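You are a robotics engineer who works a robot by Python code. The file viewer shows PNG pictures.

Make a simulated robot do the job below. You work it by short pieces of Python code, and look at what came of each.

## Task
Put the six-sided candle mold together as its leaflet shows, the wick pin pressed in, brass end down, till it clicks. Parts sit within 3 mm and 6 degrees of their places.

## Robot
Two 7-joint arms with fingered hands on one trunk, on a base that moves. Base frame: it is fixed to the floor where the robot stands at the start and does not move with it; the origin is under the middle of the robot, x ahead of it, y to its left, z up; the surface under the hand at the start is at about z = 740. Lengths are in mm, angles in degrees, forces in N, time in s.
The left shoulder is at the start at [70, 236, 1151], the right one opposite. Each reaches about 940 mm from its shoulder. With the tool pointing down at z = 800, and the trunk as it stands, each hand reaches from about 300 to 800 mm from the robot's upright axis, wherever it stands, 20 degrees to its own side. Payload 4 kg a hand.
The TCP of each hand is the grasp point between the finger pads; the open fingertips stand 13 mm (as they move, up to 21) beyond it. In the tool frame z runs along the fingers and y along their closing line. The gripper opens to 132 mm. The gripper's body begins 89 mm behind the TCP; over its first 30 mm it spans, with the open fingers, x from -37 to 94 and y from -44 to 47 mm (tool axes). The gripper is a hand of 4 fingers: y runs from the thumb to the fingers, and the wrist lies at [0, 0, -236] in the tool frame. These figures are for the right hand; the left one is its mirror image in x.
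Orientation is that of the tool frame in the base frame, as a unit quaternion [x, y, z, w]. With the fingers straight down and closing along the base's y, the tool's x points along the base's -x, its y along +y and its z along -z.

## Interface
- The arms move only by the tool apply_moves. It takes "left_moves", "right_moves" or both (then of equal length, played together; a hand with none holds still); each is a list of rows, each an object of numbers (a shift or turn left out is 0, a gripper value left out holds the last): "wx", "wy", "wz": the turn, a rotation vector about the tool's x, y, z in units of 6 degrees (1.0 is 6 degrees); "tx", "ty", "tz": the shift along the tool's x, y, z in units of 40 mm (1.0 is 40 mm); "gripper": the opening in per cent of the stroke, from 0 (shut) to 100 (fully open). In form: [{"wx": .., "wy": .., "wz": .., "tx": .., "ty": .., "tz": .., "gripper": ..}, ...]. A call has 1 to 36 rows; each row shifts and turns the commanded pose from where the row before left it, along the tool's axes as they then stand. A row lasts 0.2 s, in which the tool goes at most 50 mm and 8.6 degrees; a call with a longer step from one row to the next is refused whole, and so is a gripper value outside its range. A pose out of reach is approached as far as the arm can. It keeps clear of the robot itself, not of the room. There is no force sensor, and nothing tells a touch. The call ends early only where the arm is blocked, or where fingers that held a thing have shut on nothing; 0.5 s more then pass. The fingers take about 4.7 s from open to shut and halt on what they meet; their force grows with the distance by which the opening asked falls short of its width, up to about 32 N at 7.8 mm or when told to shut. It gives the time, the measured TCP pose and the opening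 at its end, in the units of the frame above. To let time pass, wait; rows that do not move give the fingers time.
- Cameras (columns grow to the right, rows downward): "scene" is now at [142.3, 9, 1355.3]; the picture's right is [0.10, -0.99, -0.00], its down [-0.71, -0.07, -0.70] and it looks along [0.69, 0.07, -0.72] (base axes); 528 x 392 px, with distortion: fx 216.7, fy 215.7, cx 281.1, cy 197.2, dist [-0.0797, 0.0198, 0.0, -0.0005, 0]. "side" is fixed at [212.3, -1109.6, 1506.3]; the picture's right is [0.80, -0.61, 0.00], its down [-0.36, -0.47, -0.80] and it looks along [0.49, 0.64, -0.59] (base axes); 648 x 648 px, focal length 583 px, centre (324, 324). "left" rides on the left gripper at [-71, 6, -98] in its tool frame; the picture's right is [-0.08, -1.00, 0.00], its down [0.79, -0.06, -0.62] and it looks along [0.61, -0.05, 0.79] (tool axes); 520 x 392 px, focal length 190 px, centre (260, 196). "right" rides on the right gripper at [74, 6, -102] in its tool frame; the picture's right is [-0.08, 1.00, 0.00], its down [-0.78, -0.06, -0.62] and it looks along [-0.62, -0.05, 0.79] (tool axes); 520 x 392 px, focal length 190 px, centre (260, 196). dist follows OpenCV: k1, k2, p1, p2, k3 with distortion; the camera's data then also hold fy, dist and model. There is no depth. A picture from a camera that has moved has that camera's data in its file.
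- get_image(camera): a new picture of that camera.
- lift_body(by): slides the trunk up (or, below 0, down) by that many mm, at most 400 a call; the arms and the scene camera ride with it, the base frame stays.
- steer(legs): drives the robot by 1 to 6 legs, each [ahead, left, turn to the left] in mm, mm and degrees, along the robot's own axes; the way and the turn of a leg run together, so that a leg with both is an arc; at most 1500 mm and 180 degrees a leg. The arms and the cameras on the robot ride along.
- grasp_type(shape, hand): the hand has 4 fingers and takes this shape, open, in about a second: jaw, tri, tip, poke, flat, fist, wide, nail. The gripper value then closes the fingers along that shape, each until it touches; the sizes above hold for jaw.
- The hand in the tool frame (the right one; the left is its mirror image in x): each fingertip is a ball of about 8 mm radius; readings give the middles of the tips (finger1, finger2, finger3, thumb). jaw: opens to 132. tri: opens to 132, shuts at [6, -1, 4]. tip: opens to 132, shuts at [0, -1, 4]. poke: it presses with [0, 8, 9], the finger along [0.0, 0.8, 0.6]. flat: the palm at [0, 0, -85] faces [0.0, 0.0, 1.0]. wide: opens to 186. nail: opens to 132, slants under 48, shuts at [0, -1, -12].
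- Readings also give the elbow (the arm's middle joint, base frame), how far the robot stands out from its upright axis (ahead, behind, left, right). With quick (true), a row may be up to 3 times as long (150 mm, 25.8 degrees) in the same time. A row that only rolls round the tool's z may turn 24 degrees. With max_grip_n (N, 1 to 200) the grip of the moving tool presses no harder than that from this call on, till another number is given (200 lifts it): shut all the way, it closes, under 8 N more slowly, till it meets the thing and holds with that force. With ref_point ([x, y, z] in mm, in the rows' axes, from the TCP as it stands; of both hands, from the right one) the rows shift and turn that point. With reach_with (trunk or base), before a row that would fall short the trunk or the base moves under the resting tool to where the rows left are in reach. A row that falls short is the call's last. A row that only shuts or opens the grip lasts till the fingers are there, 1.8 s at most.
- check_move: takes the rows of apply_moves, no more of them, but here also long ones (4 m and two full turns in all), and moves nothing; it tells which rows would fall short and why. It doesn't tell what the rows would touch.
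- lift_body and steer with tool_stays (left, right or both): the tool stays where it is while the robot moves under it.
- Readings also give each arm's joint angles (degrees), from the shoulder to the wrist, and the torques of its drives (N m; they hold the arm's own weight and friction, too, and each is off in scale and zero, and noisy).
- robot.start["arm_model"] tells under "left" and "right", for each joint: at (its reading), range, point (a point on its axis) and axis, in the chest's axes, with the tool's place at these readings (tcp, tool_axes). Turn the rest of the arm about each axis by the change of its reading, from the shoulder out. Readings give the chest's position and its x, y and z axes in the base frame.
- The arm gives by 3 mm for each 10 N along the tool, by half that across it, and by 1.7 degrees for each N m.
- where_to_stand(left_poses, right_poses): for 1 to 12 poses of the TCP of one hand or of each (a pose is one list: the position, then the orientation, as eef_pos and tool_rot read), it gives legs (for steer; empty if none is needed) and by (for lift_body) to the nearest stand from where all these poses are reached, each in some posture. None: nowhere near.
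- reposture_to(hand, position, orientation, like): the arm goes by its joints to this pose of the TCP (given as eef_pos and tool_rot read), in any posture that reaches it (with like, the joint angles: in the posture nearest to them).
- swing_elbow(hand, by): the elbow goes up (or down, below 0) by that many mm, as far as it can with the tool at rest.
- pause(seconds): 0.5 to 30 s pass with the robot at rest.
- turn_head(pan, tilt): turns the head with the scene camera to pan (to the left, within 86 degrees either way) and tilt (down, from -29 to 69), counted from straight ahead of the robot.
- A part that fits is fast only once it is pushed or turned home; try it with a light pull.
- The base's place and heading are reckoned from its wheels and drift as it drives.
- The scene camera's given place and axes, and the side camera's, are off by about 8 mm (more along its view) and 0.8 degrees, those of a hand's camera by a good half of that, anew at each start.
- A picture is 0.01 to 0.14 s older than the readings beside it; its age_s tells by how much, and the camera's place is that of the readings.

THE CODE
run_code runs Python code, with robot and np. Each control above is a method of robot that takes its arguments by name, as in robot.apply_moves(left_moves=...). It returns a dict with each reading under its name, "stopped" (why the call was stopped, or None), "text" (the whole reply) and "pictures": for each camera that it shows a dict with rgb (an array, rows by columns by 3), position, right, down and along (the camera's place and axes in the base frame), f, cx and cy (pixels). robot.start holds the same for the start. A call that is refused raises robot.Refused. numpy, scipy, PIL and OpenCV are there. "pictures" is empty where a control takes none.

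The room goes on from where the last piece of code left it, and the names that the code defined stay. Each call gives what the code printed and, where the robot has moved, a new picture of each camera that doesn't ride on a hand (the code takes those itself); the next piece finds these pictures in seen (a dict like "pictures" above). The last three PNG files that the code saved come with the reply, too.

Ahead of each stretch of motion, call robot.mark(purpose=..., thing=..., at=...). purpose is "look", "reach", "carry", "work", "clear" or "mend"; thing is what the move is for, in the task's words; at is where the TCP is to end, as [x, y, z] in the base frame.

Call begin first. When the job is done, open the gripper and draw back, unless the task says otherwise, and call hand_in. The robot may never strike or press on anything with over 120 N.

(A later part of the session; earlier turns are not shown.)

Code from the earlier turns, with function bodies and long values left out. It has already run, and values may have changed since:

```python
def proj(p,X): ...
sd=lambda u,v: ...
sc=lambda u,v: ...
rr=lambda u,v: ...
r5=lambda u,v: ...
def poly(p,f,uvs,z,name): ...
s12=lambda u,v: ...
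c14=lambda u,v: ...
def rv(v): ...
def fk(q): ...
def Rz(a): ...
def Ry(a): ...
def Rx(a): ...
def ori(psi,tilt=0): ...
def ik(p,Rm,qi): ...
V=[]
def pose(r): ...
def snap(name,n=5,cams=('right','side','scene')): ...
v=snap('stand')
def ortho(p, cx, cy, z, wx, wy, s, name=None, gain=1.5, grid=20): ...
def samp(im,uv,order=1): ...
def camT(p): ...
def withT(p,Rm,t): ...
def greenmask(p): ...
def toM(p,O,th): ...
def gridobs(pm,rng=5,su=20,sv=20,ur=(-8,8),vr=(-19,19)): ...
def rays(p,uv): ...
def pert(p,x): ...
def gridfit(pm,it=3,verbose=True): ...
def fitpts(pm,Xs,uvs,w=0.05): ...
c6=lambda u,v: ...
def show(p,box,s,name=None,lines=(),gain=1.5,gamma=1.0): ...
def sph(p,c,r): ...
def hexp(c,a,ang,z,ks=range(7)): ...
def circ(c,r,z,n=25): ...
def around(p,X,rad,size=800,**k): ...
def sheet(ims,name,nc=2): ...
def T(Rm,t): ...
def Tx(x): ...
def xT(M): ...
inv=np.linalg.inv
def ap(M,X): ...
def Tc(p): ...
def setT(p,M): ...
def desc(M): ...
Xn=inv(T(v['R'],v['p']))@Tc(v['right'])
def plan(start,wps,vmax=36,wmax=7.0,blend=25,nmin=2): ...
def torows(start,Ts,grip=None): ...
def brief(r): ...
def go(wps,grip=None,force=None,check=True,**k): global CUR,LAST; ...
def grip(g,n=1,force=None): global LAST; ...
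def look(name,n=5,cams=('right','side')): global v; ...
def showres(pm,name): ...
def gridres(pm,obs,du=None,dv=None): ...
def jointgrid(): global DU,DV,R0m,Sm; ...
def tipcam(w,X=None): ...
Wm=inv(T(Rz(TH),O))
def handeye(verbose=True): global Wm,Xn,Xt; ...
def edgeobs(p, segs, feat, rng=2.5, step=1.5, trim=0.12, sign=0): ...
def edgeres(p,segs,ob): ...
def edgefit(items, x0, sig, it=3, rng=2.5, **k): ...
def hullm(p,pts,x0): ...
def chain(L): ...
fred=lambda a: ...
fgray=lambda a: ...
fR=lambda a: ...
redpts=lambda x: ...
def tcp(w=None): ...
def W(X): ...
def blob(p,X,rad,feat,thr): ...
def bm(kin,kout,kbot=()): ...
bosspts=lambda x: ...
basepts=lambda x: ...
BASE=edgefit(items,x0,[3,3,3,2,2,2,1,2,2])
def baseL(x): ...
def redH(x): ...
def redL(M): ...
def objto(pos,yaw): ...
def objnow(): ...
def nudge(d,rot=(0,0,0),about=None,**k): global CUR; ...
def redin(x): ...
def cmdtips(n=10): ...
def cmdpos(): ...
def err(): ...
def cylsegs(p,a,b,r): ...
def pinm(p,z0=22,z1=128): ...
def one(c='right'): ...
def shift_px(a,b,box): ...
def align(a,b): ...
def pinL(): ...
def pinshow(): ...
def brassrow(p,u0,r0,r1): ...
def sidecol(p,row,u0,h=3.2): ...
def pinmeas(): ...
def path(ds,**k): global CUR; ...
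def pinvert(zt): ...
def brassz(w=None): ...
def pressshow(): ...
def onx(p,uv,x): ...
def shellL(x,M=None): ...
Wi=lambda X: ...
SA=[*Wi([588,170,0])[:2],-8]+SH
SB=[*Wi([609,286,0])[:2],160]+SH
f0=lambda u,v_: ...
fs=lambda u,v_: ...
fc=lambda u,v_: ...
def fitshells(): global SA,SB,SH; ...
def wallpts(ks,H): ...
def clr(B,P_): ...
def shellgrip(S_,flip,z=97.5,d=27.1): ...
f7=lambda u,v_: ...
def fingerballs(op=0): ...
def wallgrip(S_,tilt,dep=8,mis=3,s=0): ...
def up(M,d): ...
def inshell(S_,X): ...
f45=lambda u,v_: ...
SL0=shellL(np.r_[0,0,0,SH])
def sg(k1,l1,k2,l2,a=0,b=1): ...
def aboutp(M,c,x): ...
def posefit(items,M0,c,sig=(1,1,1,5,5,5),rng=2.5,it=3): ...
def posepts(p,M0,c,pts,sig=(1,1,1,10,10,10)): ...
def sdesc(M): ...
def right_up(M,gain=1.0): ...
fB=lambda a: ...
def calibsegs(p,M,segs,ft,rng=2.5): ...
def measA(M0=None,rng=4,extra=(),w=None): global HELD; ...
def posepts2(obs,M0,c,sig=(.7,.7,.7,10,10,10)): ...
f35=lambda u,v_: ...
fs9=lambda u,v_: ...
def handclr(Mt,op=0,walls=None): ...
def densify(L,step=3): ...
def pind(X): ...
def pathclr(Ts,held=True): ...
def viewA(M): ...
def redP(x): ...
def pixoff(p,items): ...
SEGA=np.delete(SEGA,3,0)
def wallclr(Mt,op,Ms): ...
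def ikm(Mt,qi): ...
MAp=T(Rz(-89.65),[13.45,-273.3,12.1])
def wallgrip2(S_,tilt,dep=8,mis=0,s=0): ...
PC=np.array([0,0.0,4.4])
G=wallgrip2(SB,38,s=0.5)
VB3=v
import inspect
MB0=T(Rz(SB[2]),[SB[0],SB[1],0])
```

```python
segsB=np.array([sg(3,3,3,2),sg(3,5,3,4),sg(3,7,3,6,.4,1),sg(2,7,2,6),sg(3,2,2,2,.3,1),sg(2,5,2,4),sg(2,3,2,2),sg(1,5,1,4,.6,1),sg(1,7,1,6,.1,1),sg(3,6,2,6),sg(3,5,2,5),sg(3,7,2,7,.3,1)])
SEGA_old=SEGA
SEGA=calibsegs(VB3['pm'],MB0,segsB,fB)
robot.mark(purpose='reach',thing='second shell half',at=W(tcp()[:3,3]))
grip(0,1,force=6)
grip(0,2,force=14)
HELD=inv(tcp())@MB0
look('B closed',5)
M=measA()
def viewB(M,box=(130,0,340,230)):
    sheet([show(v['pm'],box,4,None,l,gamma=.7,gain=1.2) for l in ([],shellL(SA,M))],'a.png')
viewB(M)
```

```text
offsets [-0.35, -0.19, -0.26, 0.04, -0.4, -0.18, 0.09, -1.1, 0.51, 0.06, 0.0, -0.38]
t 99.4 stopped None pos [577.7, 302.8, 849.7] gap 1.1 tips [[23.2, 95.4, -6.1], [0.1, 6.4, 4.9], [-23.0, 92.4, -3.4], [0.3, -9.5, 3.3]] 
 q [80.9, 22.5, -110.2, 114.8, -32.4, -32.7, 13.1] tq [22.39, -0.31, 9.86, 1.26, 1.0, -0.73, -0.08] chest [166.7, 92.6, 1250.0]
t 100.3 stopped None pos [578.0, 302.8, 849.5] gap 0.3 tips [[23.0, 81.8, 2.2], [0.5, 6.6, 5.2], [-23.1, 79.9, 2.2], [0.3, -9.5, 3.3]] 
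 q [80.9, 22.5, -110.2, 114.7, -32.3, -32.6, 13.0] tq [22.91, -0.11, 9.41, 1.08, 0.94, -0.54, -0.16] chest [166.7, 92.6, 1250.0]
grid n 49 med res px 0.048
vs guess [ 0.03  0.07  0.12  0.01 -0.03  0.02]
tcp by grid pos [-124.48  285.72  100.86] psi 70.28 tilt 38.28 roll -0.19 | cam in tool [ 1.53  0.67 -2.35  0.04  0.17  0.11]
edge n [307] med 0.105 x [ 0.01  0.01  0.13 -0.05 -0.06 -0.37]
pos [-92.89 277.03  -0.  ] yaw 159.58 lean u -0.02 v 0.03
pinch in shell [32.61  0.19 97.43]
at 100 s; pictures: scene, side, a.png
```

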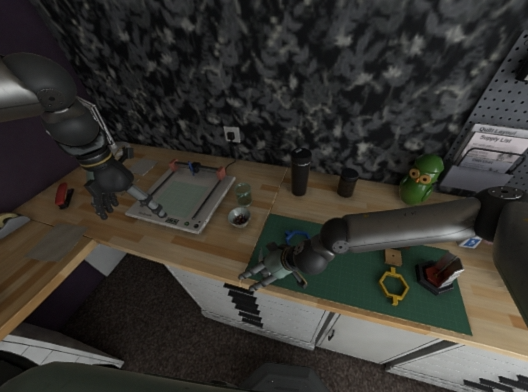

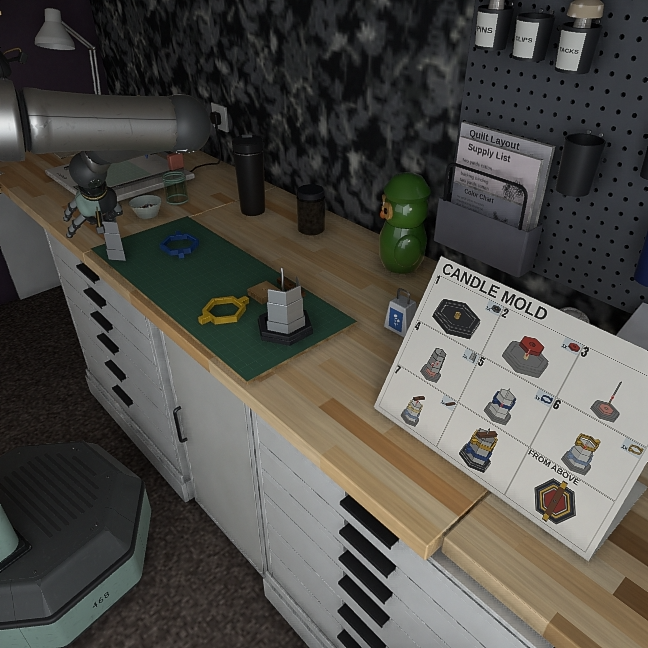

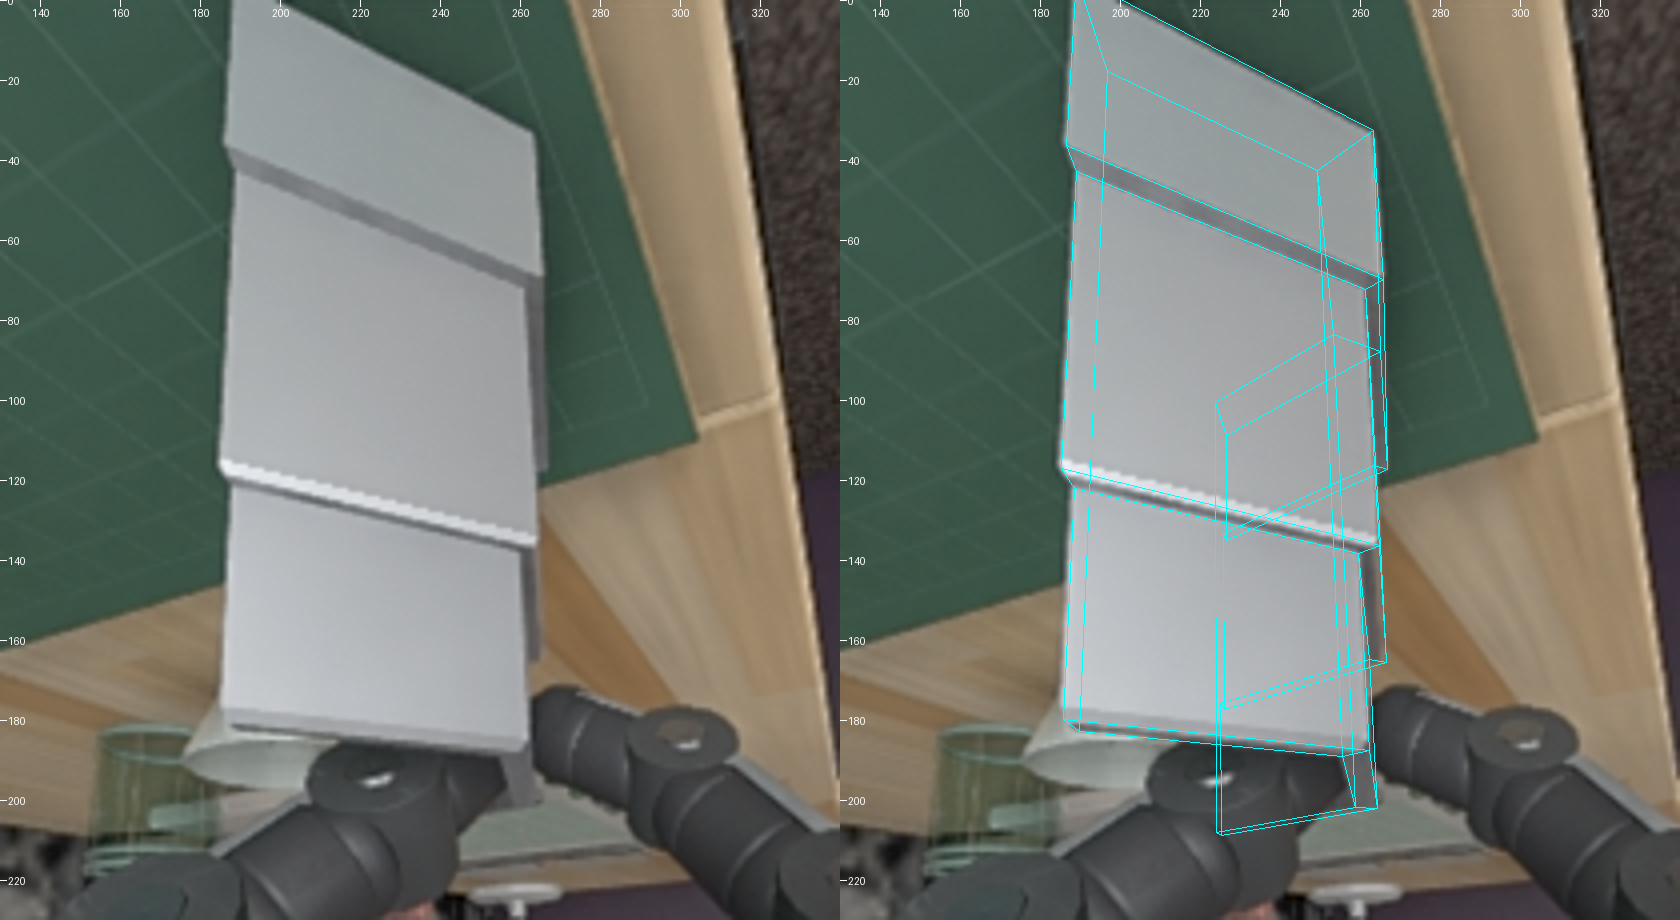

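```python
robot.mark(purpose='carry',thing='second shell half',at=W(objto([13.6,-273.0,12.1],90.3)[:3,3]))
path([[0,0,25]],vmax=10)
look('B lifted',5)
M=measA(rng=6); viewB(M)
```

```text
t 101.8 stopped None pos [577.8, 301.0, 874.0] gap 0.3 tips [[22.6, 81.3, 2.4], [0.5, 6.6, 5.2], [-22.8, 77.9, 3.5], [0.3, -9.5, 3.3]] 
 q [83.3, 22.9, -107.9, 116.9, -36.3, -31.8, 16.8] tq [24.36, -1.42, 11.27, 0.73, 1.24, -0.72, -0.08] chest [166.9, 92.5, 1250.0]
grid n 50 med res px 0.049
vs guess [ 0.85 -0.1   0.51  0.04 -0.26 -0.07]
tcp by grid pos [-123.93  285.62  124.95] psi 70.25 tilt 38.25 roll -0.29 | cam in tool [ 0.51  0.14 -1.37 -0.13 -0.05 -0.03]
edge n [311] med 0.174 x [ 0.34 -0.08 -0.08 -0.19 -0.66 -2.49]
pos [-91.32 275.05  24.44] yaw 157.01 lean u -0.73 v 0.28
pinch in shell [32.96  0.25 97.51]
at 102 s; pictures: scene, side, a.png
```

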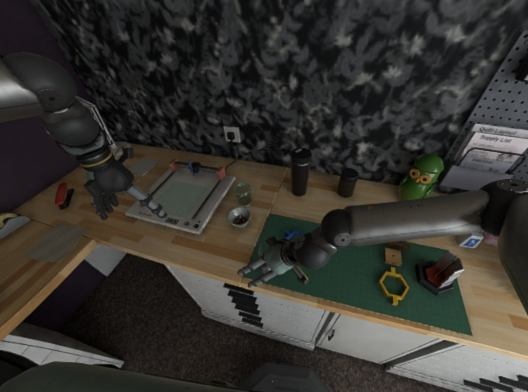

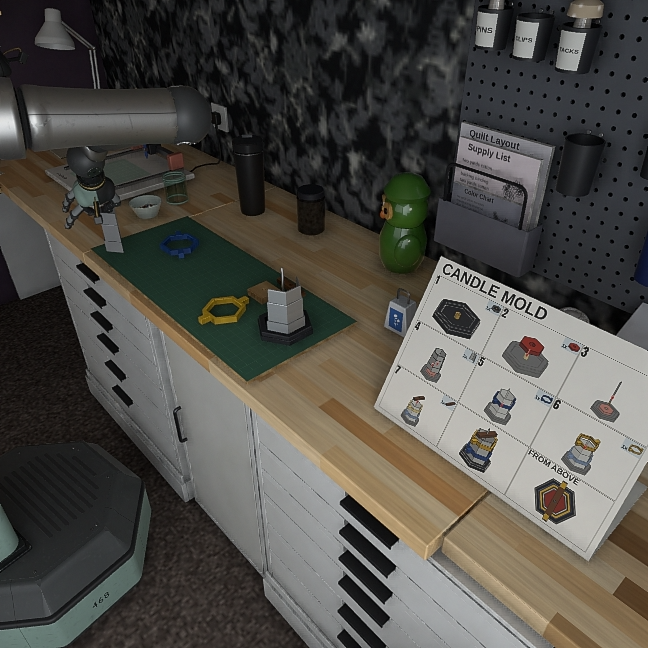

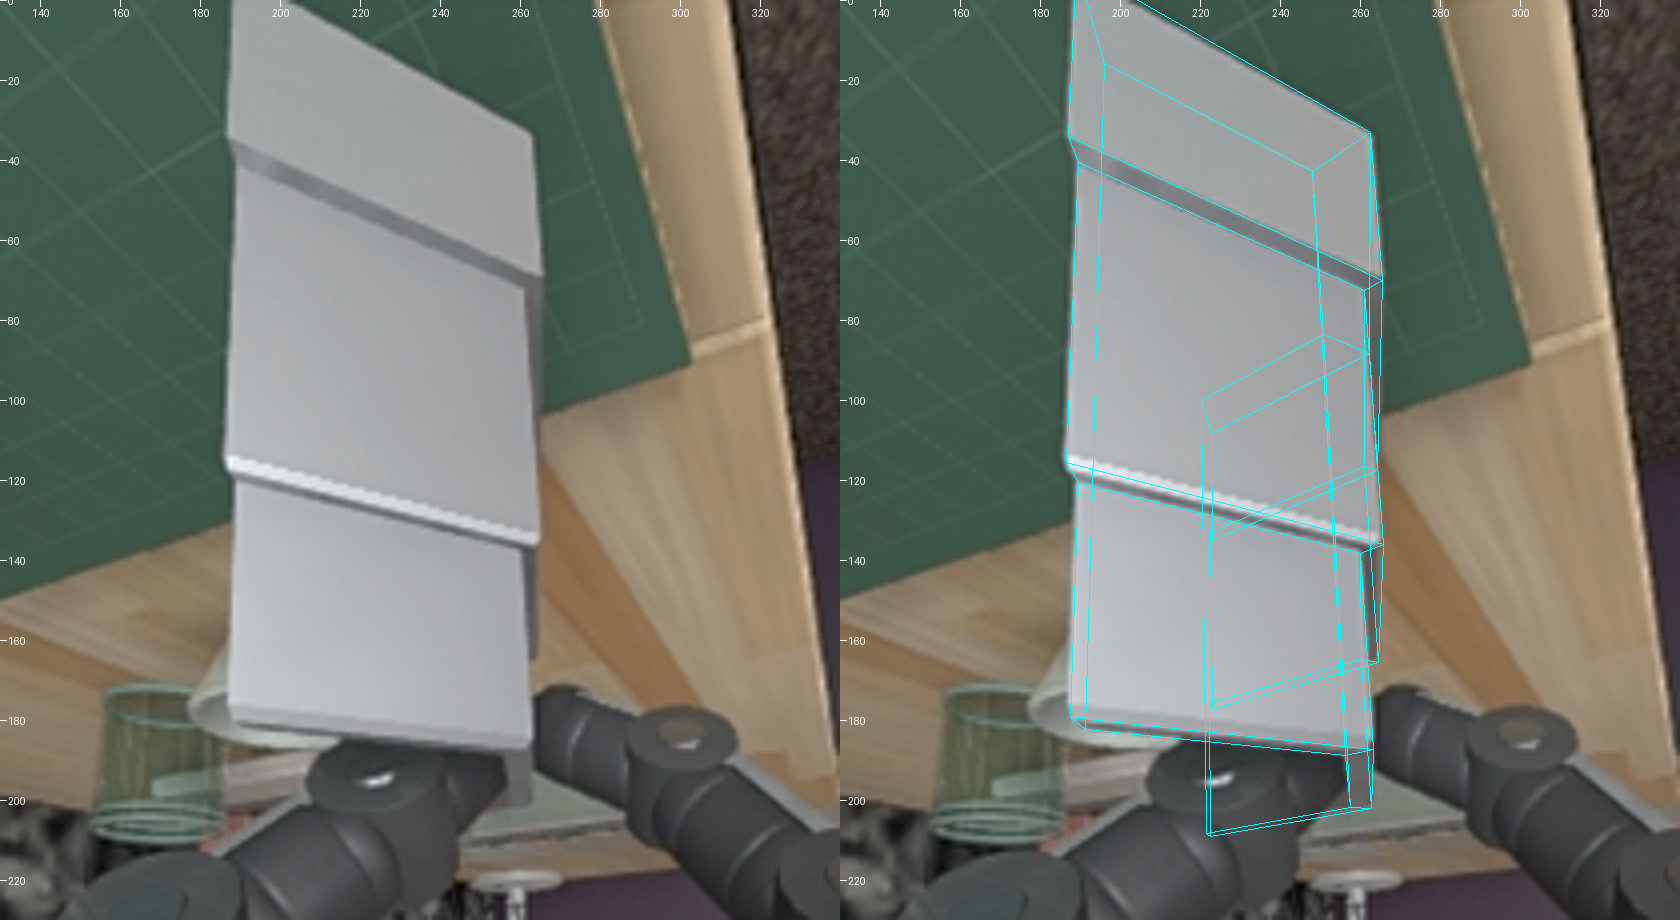

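```python
CUR=tcp()
print(MAp if 'MAp' in globals() else None)
for pos in ([13.6,-240,70],[13.6,-262,45],[13.6,-270,30],[13.6,-273,20],[13.6,-273,12.1]):
    G=objto(pos,90.3); print(pos,desc(G),pathclr([G]).round(1),wallclr(G,0,[MAp]))
wps=[objto([-75,215,70],150),objto([13.6,-200,70],92),objto([13.6,-255,48],90.3)]
Ts=plan(CUR,wps,vmax=30,wmax=5,blend=40)
print(len(Ts)); print(pathclr(Ts).round(0)[::2])
print(robot.check_move(right_moves=torows(CUR,Ts))['text'][:400])
```

```text
[[   0.01    1.      0.     13.45]
 [  -1.      0.01    0.   -273.3 ]
 [   0.      0.      1.     12.1 ]
 [   0.      0.      0.      1.  ]]
[13.6, -240, 70] pos [  10.46 -207.24  170.96] psi 2.93 tilt 38.27 roll 0.71 [[ 45.4  43.2 127.6 116.9  70. ]] [89.0, 71.9]
[13.6, -262, 45] pos [  10.46 -229.24  145.96] psi 2.93 tilt 38.27 roll 0.71 [[ 33.1  13.1  99.7 101.6  45. ]] [60.5, 41.9]
[13.6, -270, 30] pos [  10.46 -237.24  130.96] psi 2.93 tilt 38.27 roll 0.71 [[29.1  4.8 84.9 96.9 30. ]] [50.1, 27.3]
[13.6, -273, 20] pos [  10.46 -240.24  120.96] psi 2.93 tilt 38.27 roll 0.71 [[27.6  3.  77.  95.5 20. ]] [46.9, 18.7]
[13.6, -273, 12.1] pos [  10.46 -240.24  113.06] psi 2.93 tilt 38.27 roll 0.71 [[27.6  3.  72.8 95.5 12.1]] [46.9, 12.8]
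20
[[509. 492. 515. 443.  31.]
 [466. 453. 481. 409.  61.]
 [409. 401. 436. 367.  70.]
 [353. 346. 389. 326.  70.]
 [298. 289. 343. 287.  70.]
 [244. 232. 297. 249.  70.]
 [191. 178. 251. 212.  70.]
 [137. 125. 206. 176.  70.]
 [ 84.  76. 160. 140.  67.]
 [ 43.  30. 117. 110.  52.]]
every row is in reach
right fingertips at the last pose, as now bent (base frame): [[724.0, -116.0, 880.0], [753.0, -188.0, 892.0], [760.0, -115.0, 909.0], [754.0, -204.0, 893.0]]
at 102 s; pictures: scene, side
```

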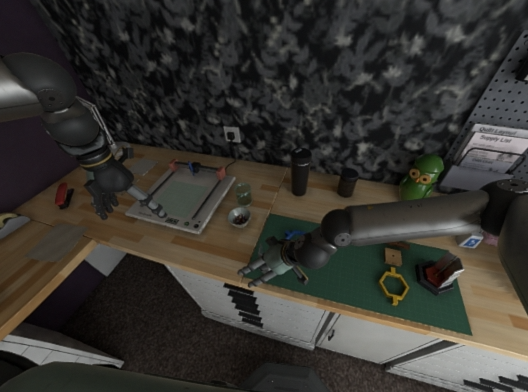

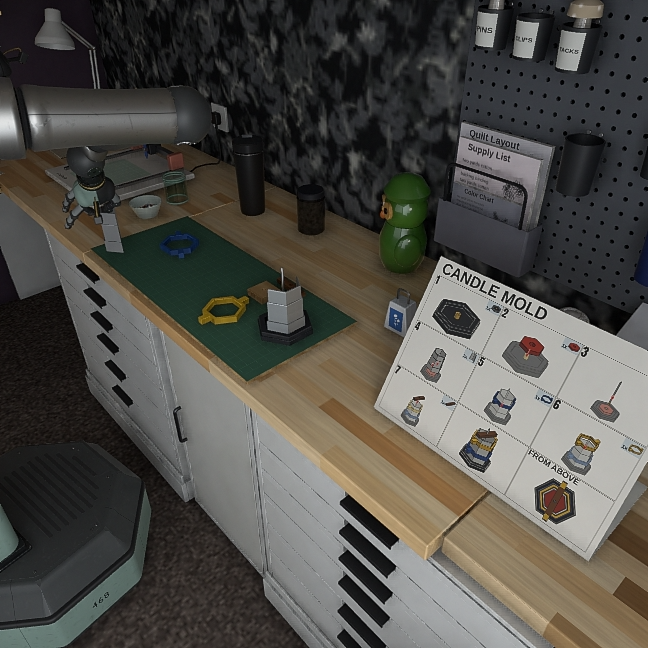

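```python
go(wps,check=False,vmax=30,wmax=5,blend=40)
look('B near',5)
M=measA(rng=6)
def viewB(M,box=(130,0,400,260)):
    L=shellL(SA,M)+shellL(SA,MAp)+baseL(BASE)[:2]+pinvert(151.9)
    sheet([show(v['pm'],box,3.3,None,l,gamma=.7,gain=1.2) for l in ([],L)],'a.png')
    sheet([show(v['sm'],(240,240,320,350),9,None,l,gamma=.7,gain=1.2) for l in ([],L)],'b.png')
viewB(M)
```

```text
t 106.8 stopped None pos [752.1, -193.6, 897.2] gap 0.3 tips [[22.6, 81.3, 2.4], [0.5, 6.6, 5.2], [-22.8, 77.9, 3.5], [0.3, -9.5, 3.3]] 
 q [85.5, 90.2, -107.5, 126.6, -37.1, -34.1, 26.5] tq [11.47, 0.47, 10.3, 1.2, 1.19, -1.0, -0.07] chest [166.6, 89.7, 1251.2]
grid n 82 med res px 0.073
vs guess [-1.19  0.37  0.59  0.09  0.11 -0.01]
tcp by grid pos [  10.29 -220.74  148.62] psi 2.77 tilt 37.81 roll 0.85 | cam in tool [ 0.29  0.55 -0.75 -0.03 -0.05 -0.04]
edge n [263] med 0.239 x [ 0.02  0.4   0.44 -0.37  0.2  -1.2 ]
pos [  11.55 -253.56   48.24] yaw 89.03 lean u 0.67 v 0.27
pinch in shell [32.55  0.26 97.07]
at 107 s; pictures: scene, side, a.png, b.png
```

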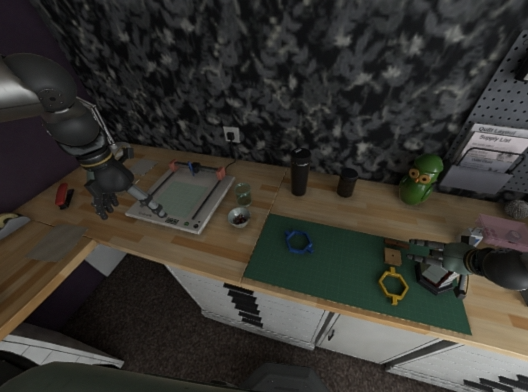

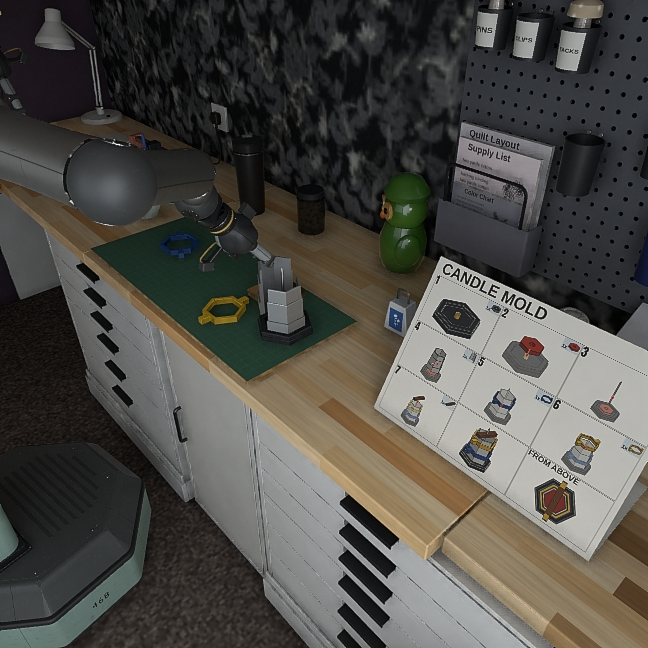

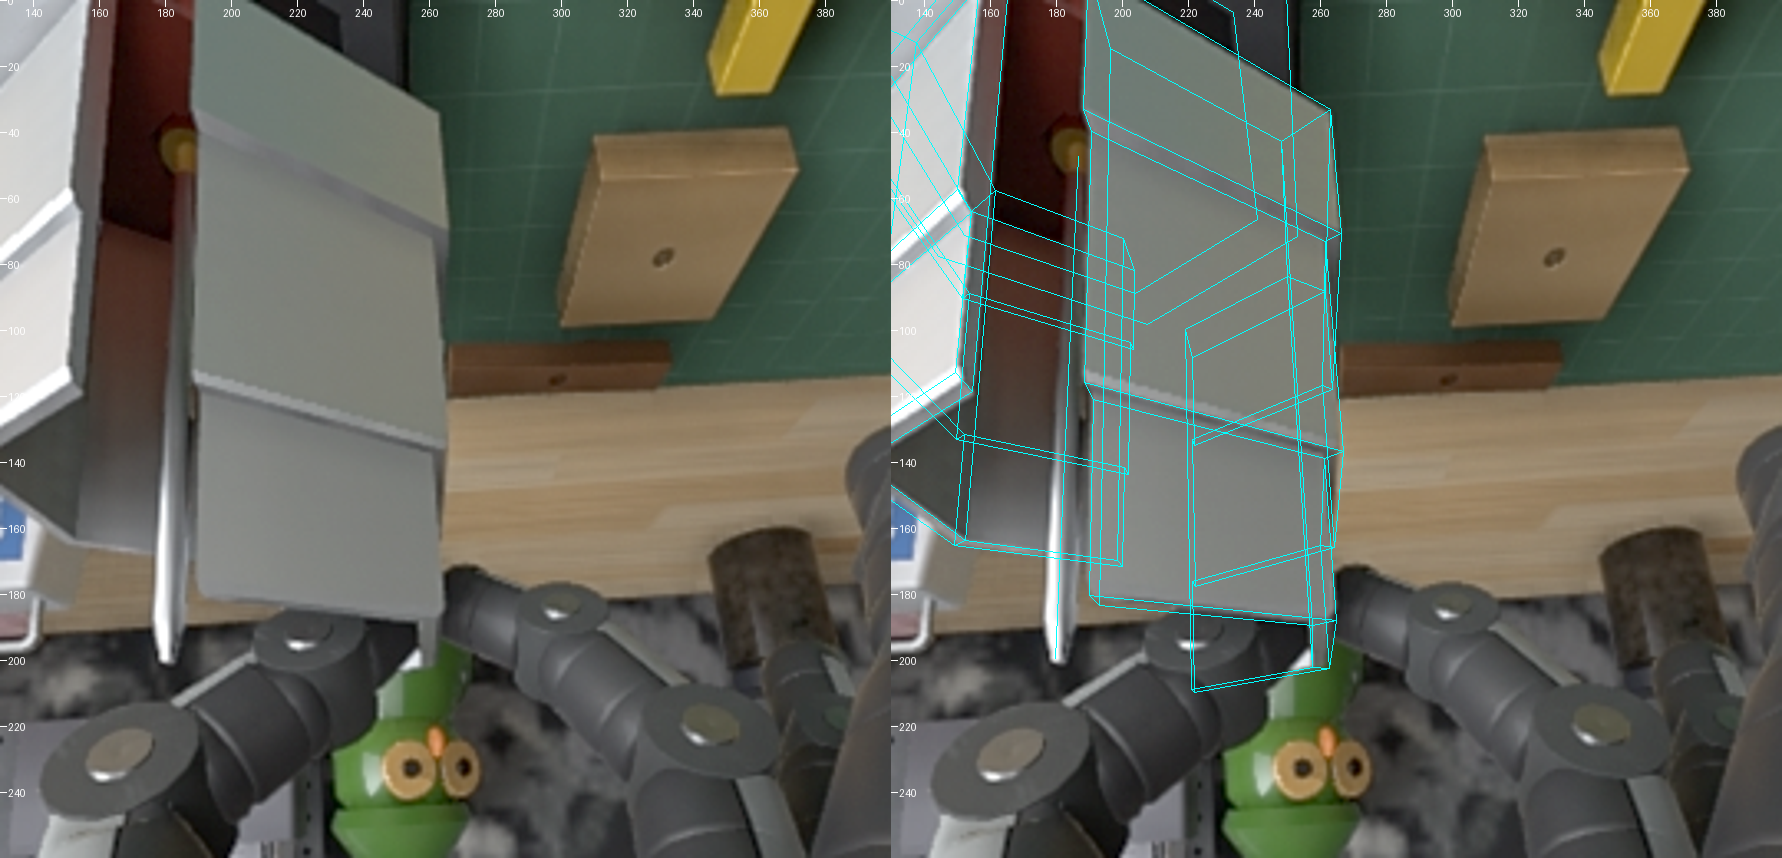

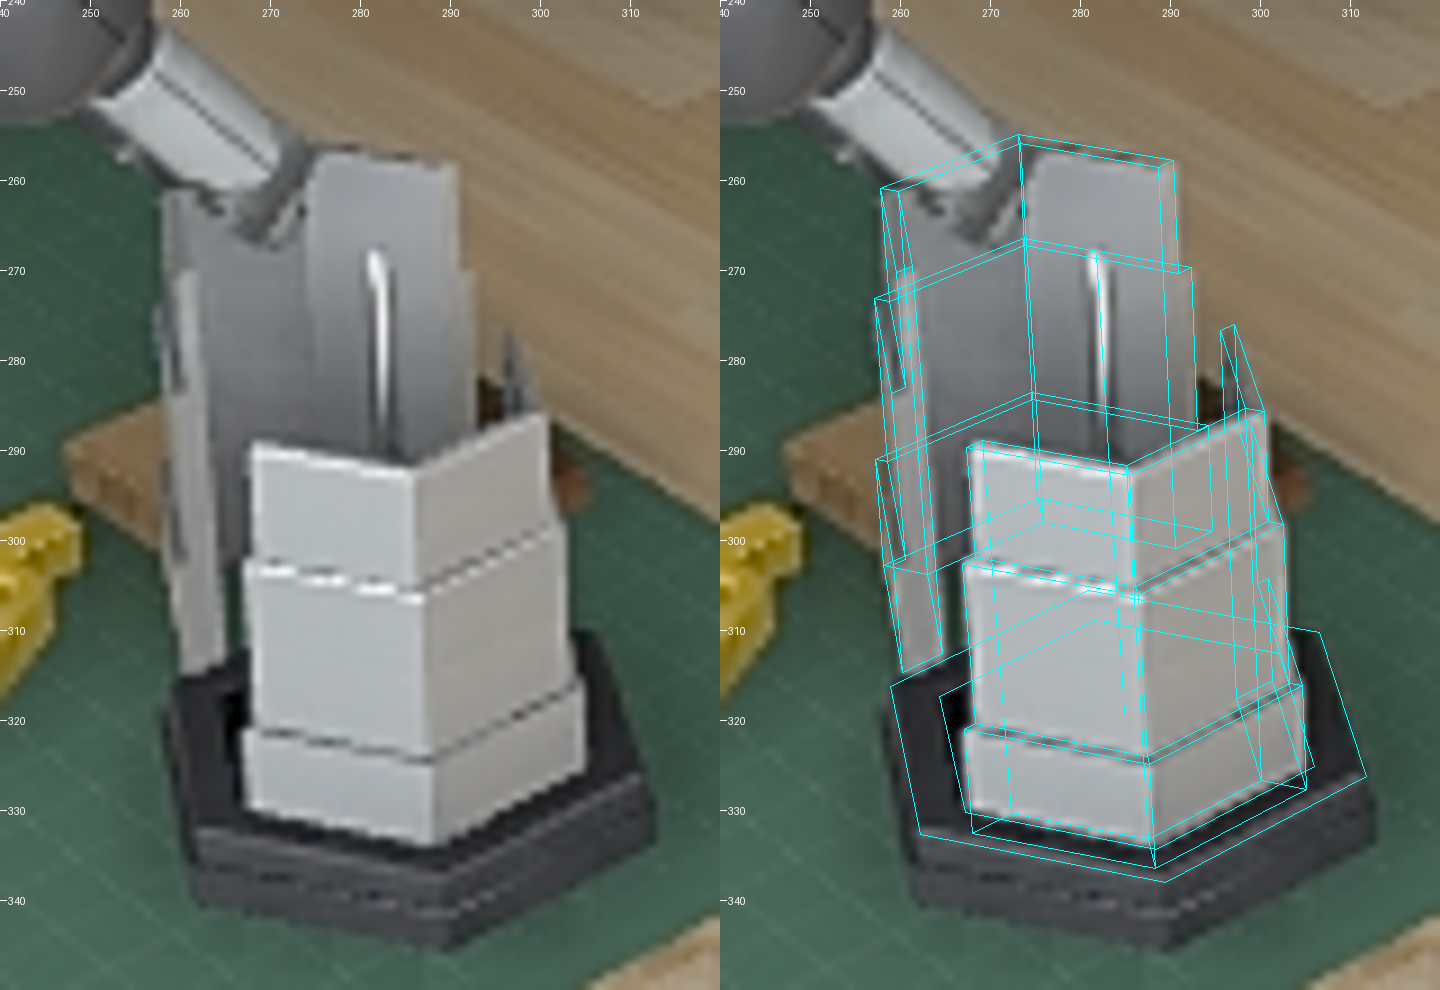

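```python
VB4=v
sideB=np.array([sg(0,3,0,2,.05,.95),sg(0,5,0,4,.35,.95),sg(3,7,3,6,.05,.9),sg(3,0,3,1,.02,.3)])
M1=measA(M0=M,rng=2,extra=[(v['sm'],sideB,fB)])
L=shellL(SA,M1)
ims=[]
for k,l in [(3,6),(3,4),(3,2),(2,7),(2,6),(2,4),(2,2),(1,2)]:
    uv=proj(v['pm'],ap(M1,SL0[l][k]))[0]; b=(int(uv[0])-10,int(uv[1])-10,int(uv[0])+10,int(uv[1])+10)
    ims.append(show(v['pm'],b,20,None,L,gamma=.7,gain=1.3))
sheet(ims,'a.png',4)
sheet([show(v['sm'],(250,250,300,320),14,None,l,gamma=.7,gain=1.2) for l in ([],L)],'b.png')
```

```text
edge n [263, 20] med 0.237 x [ 0.05 -0.01 -0.03  0.01  0.02  0.  ]
pos [  11.56 -253.56   48.21] yaw 89.03 lean u 0.70 v 0.27
pinch in shell [32.57  0.31 97.09]
at 107 s; pictures: a.png, b.png
```

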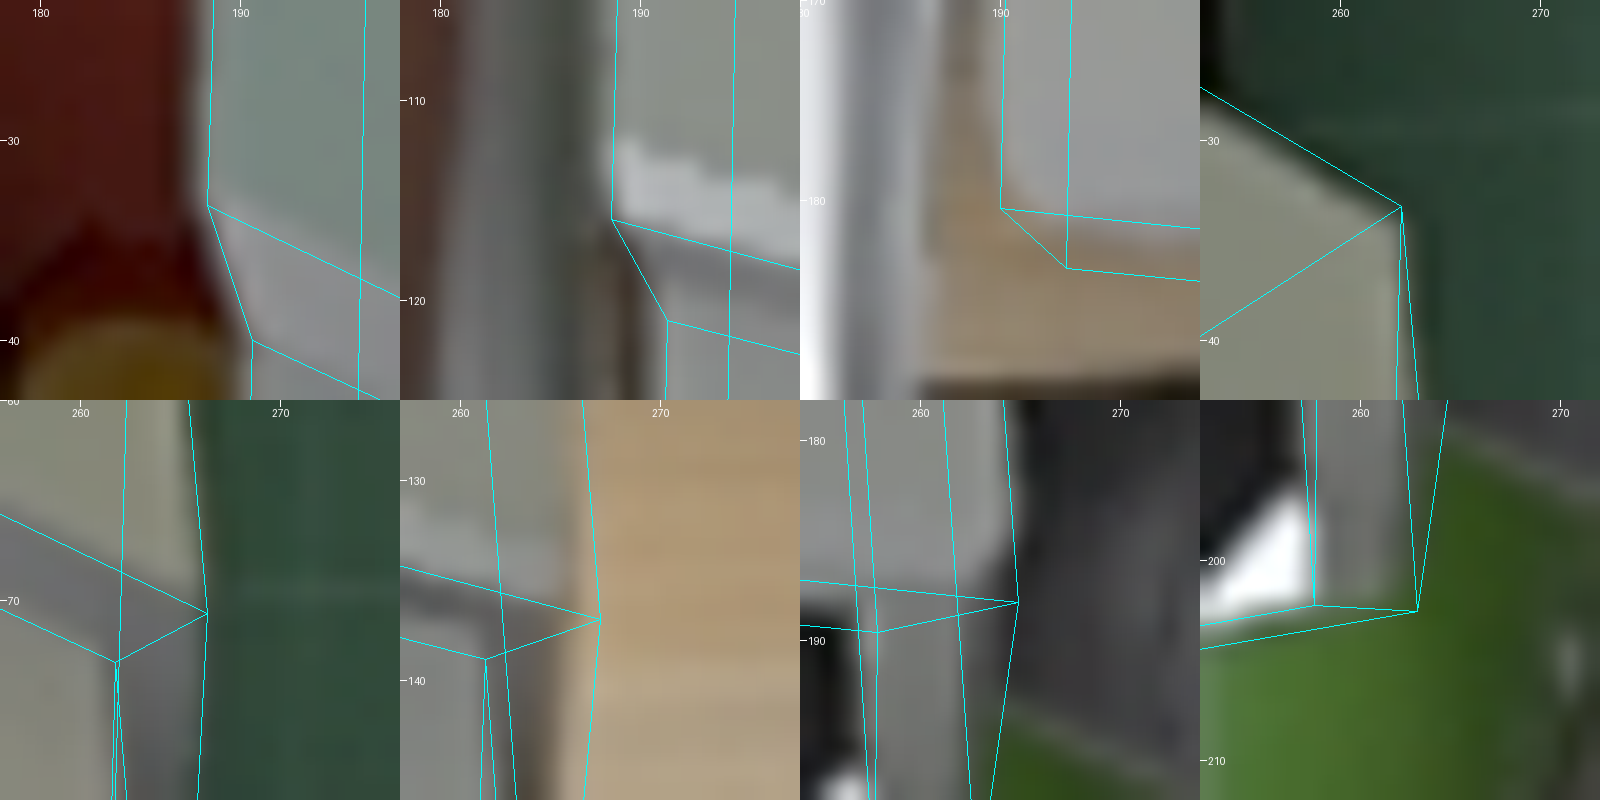

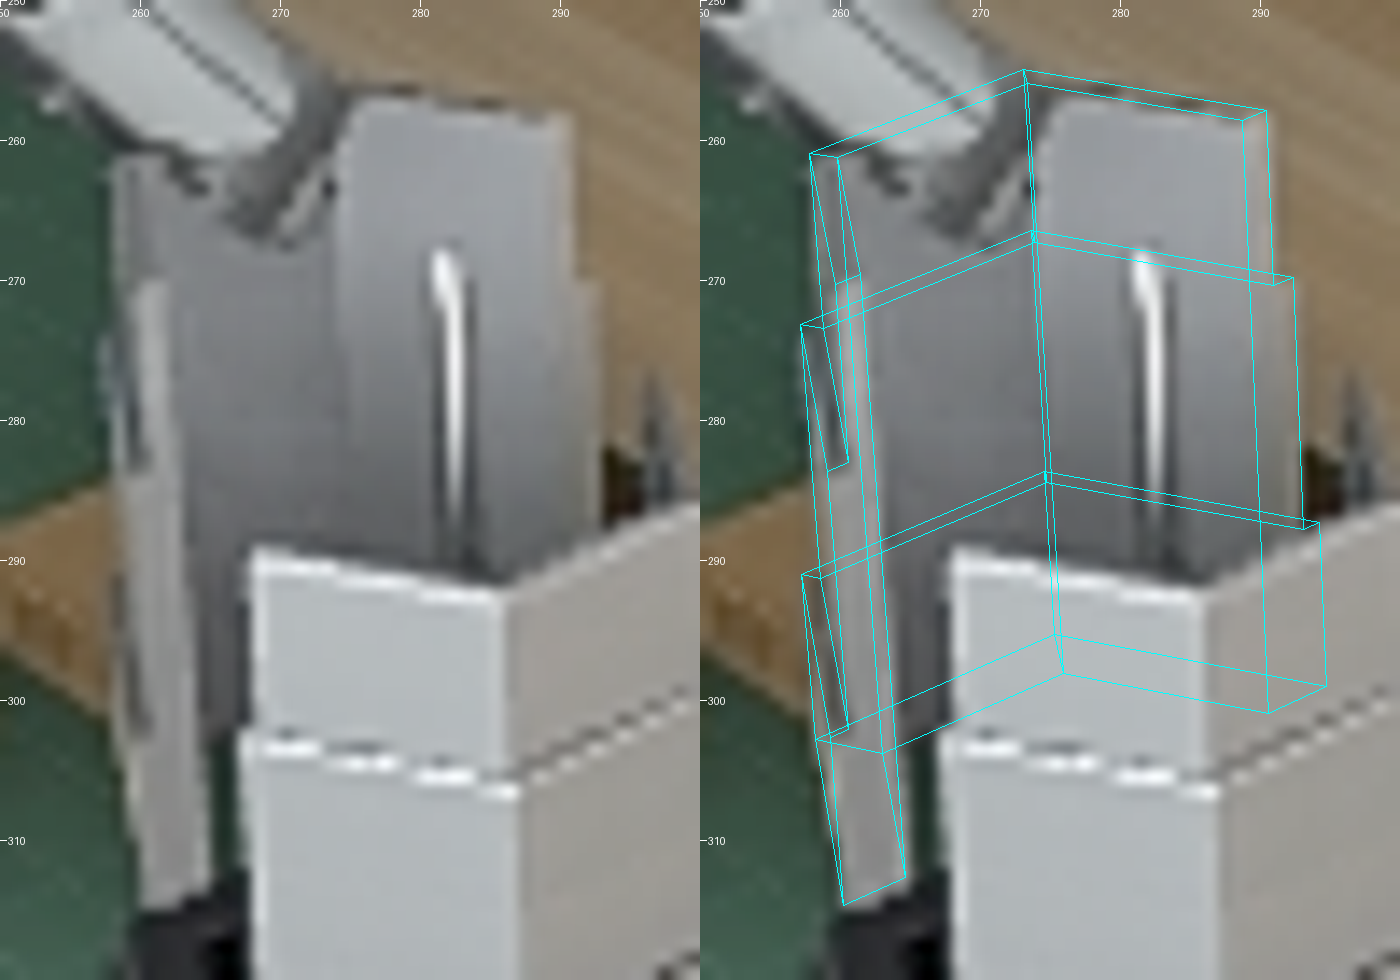

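```python
CUR=tcp()
go([objto([13.6,-271.6,28],90.3)],check=False,vmax=7)
look('B 28',5)
M=measA(rng=3); viewB(M,(130,0,330,260)); err()
```

```text
t 108.6 stopped None pos [752.4, -212.5, 876.5] gap 0.3 tips [[22.6, 81.3, 2.4], [0.5, 6.6, 5.2], [-22.8, 77.9, 3.5], [0.3, -9.5, 3.3]] 
 q [82.1, 92.3, -109.8, 123.7, -27.8, -31.6, 18.3] tq [11.26, 1.64, 10.56, 0.51, 1.31, -0.72, -0.1] chest [166.5, 89.7, 1251.2]
grid n 74 med res px 0.084
vs guess [ 0.45 -0.67 -0.34 -0.06  0.11  0.09]
tcp by grid pos [   9.27 -239.89  126.86] psi 3.58 tilt 38.71 roll 1.33 | cam in tool [ 0.23 -0.48  0.14  0.04 -0.08 -0.  ]
edge n [249] med 0.216 x [-0.83  0.03  0.43 -0.29 -0.06  0.15]
pos [  12.05 -272.38   26.84] yaw 90.29 lean u -0.23 v 0.13
pinch in shell [32.54 -0.52 96.66]
actual-cmd [ 0.01  0.49 -0.42]
at 109 s; pictures: scene, side, a.png, b.png
```

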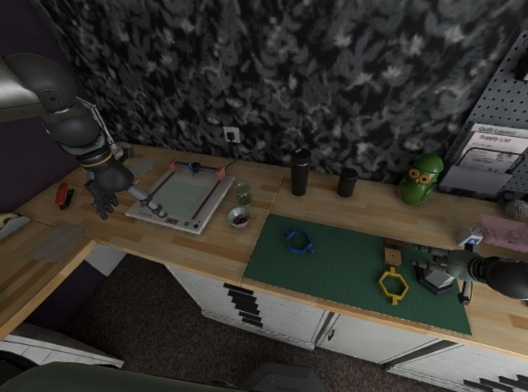

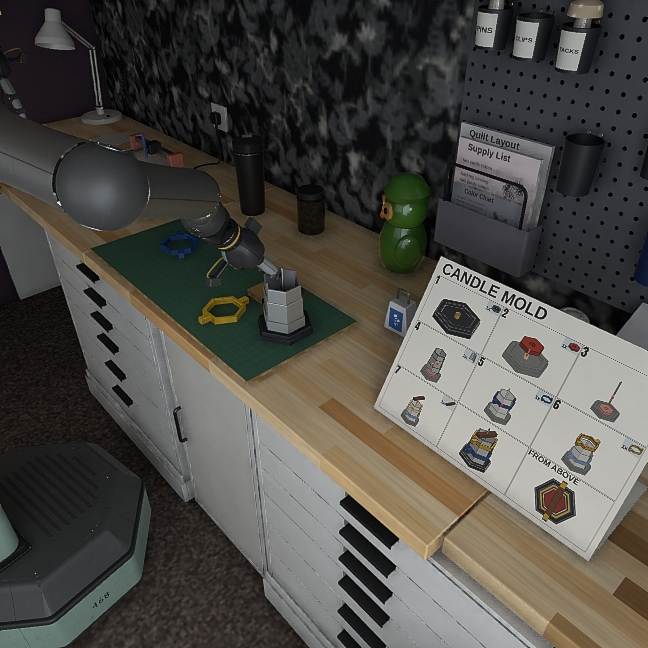

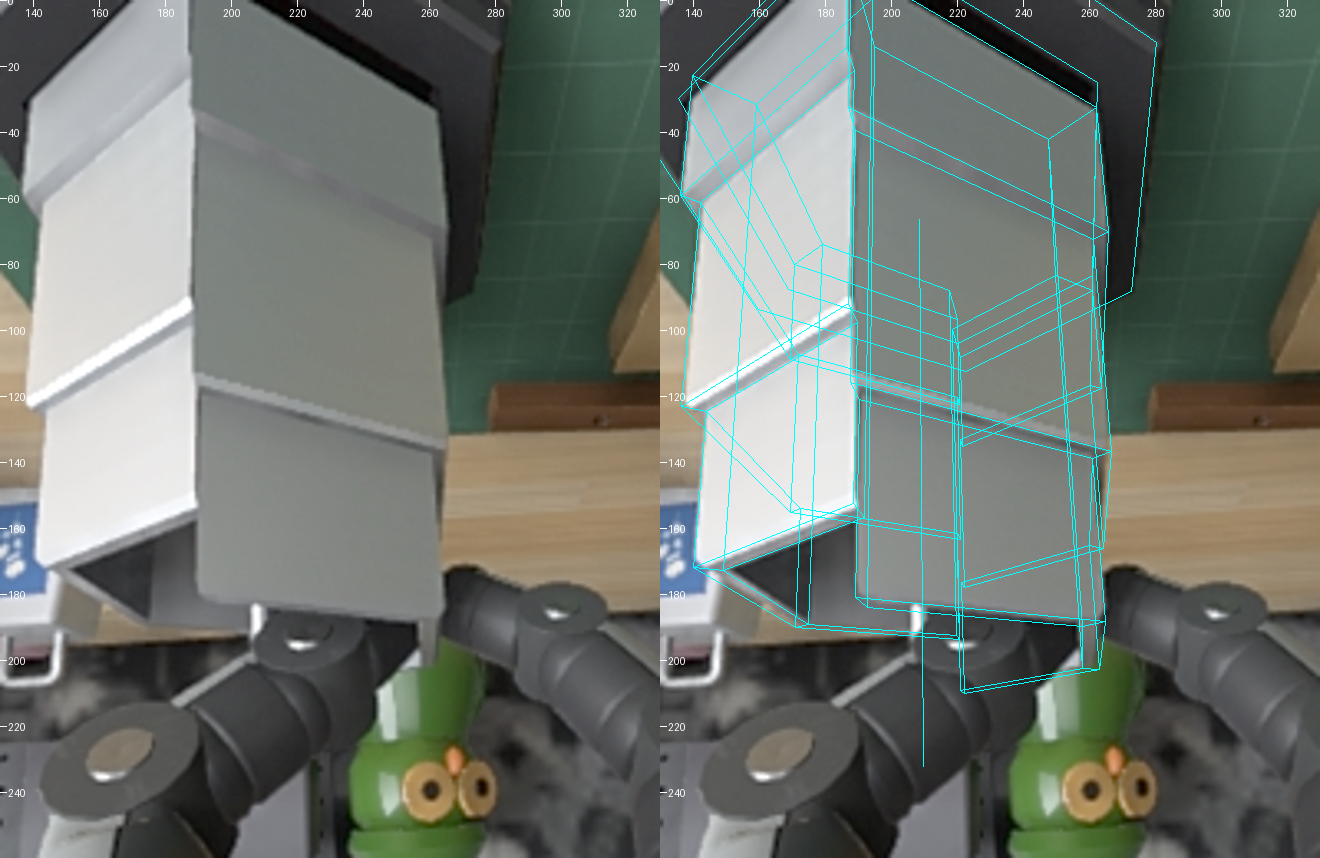

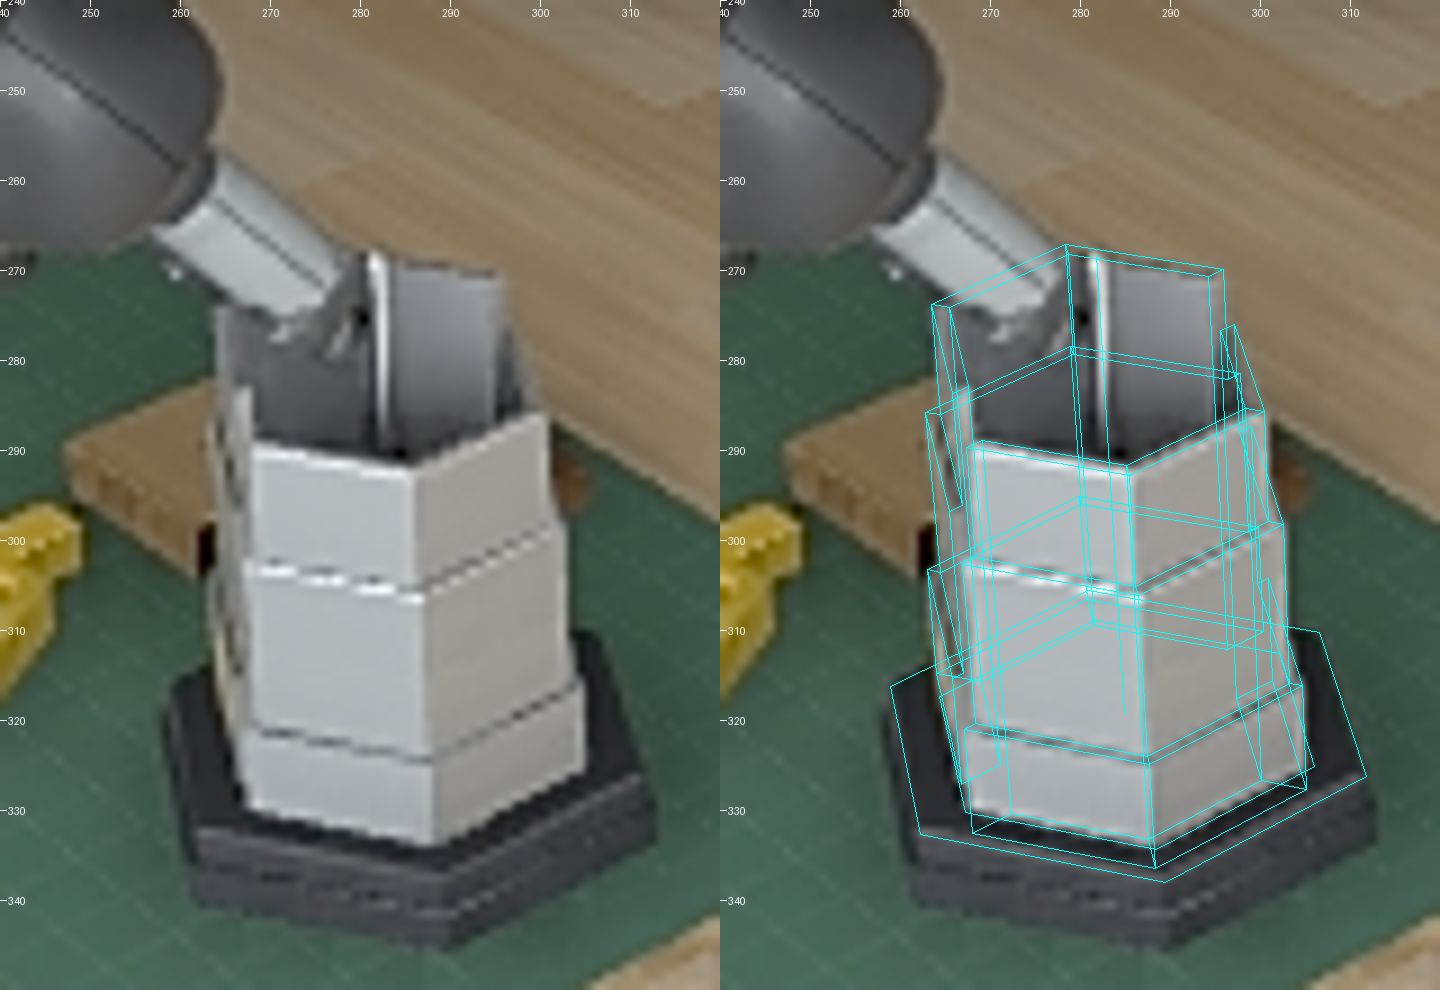

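```python
print([w.get('name') for w in V][-6:])
Vc=V[-4]
Mc=posefit([(Vc['pm'],SEGA,fB)],MB0,ap(tcp(Vc),PC),sig=(.5,.5,.05,.1,.1,.6),rng=3,it=4); print(sdesc(Mc))
pinchS=ap(inv(Mc),ap(tcp(Vc),PC)); pinchC=ap(inv(Tc(Vc['pm'])),ap(tcp(Vc),PC)); print(pinchS,pinchC)
def measB(w,Mg,sig=(.15,.15,.15,2,2,1),rng=2.5):
    c=ap(Tc(w['pm']),pinchC); M0=Mg.copy(); M0[:3,3]+=c-ap(Mg,pinchS)
    M_=posefit([(w['pm'],SEGA,fB)],M0,c,sig=sig,rng=rng,it=4); print(sdesc(M_)); return M_
measB(VB4,M1); M2=measB(v,M)
segsA=np.array([sg(1,3,1,2,.1,.9),sg(1,5,1,4,.1,.9),sg(1,7,1,6,.4,.9),sg(0,1,1,1,.15,.9),sg(0,5,1,5,.1,.9)])
MA2=posefit([(v['pm'],segsA,fB)],MAp,MAp[:3,3],sig=(1,1,.1,.1,.1,.5),rng=2); print(sdesc(MA2))
L=shellL(SA,M2)+shellL(SA,MA2)+baseL(BASE)[:2]
sheet([show(v['pm'],(120,0,290,90),9,None,l,gamma=.55,gain=1.2) for l in ([],L)],'a.png',1)
sheet([show(v['pm'],(120,80,290,205),7,None,l,gamma=.9,gain=1.1) for l in ([],L)],'b.png',1)
```

```text
['above B2', 'at B2', 'B closed', 'B lifted', 'B near', 'B 28']
edge n [308] med 0.105 x [ 0.34  0.09 -0.   -0.02 -0.02 -0.38]
pos [-92.9  277.04   0.01] yaw 159.60 lean u -0.02 v 0.02
[32.6   0.16 97.41] [  0.47  -7.47 124.63]
edge n [262] med 0.238 x [ 0.08  0.04  0.35 -0.01 -0.04 -0.01]
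pos [  11.55 -253.56   48.25] yaw 89.02 lean u 0.66 v 0.28
edge n [250] med 0.232 x [-0.61  0.06  0.69  0.01  0.04  0.02]
pos [  12.07 -272.37   26.78] yaw 90.31 lean u -0.19 v 0.12
edge n [94] med 0.114 x [ 0.28  0.34 -0.02  0.17 -0.06  0.2 ]
pos [  13.73 -272.96   12.08] yaw -89.45 lean u -0.06 v -0.17
at 109 s; pictures: a.png, b.png
```

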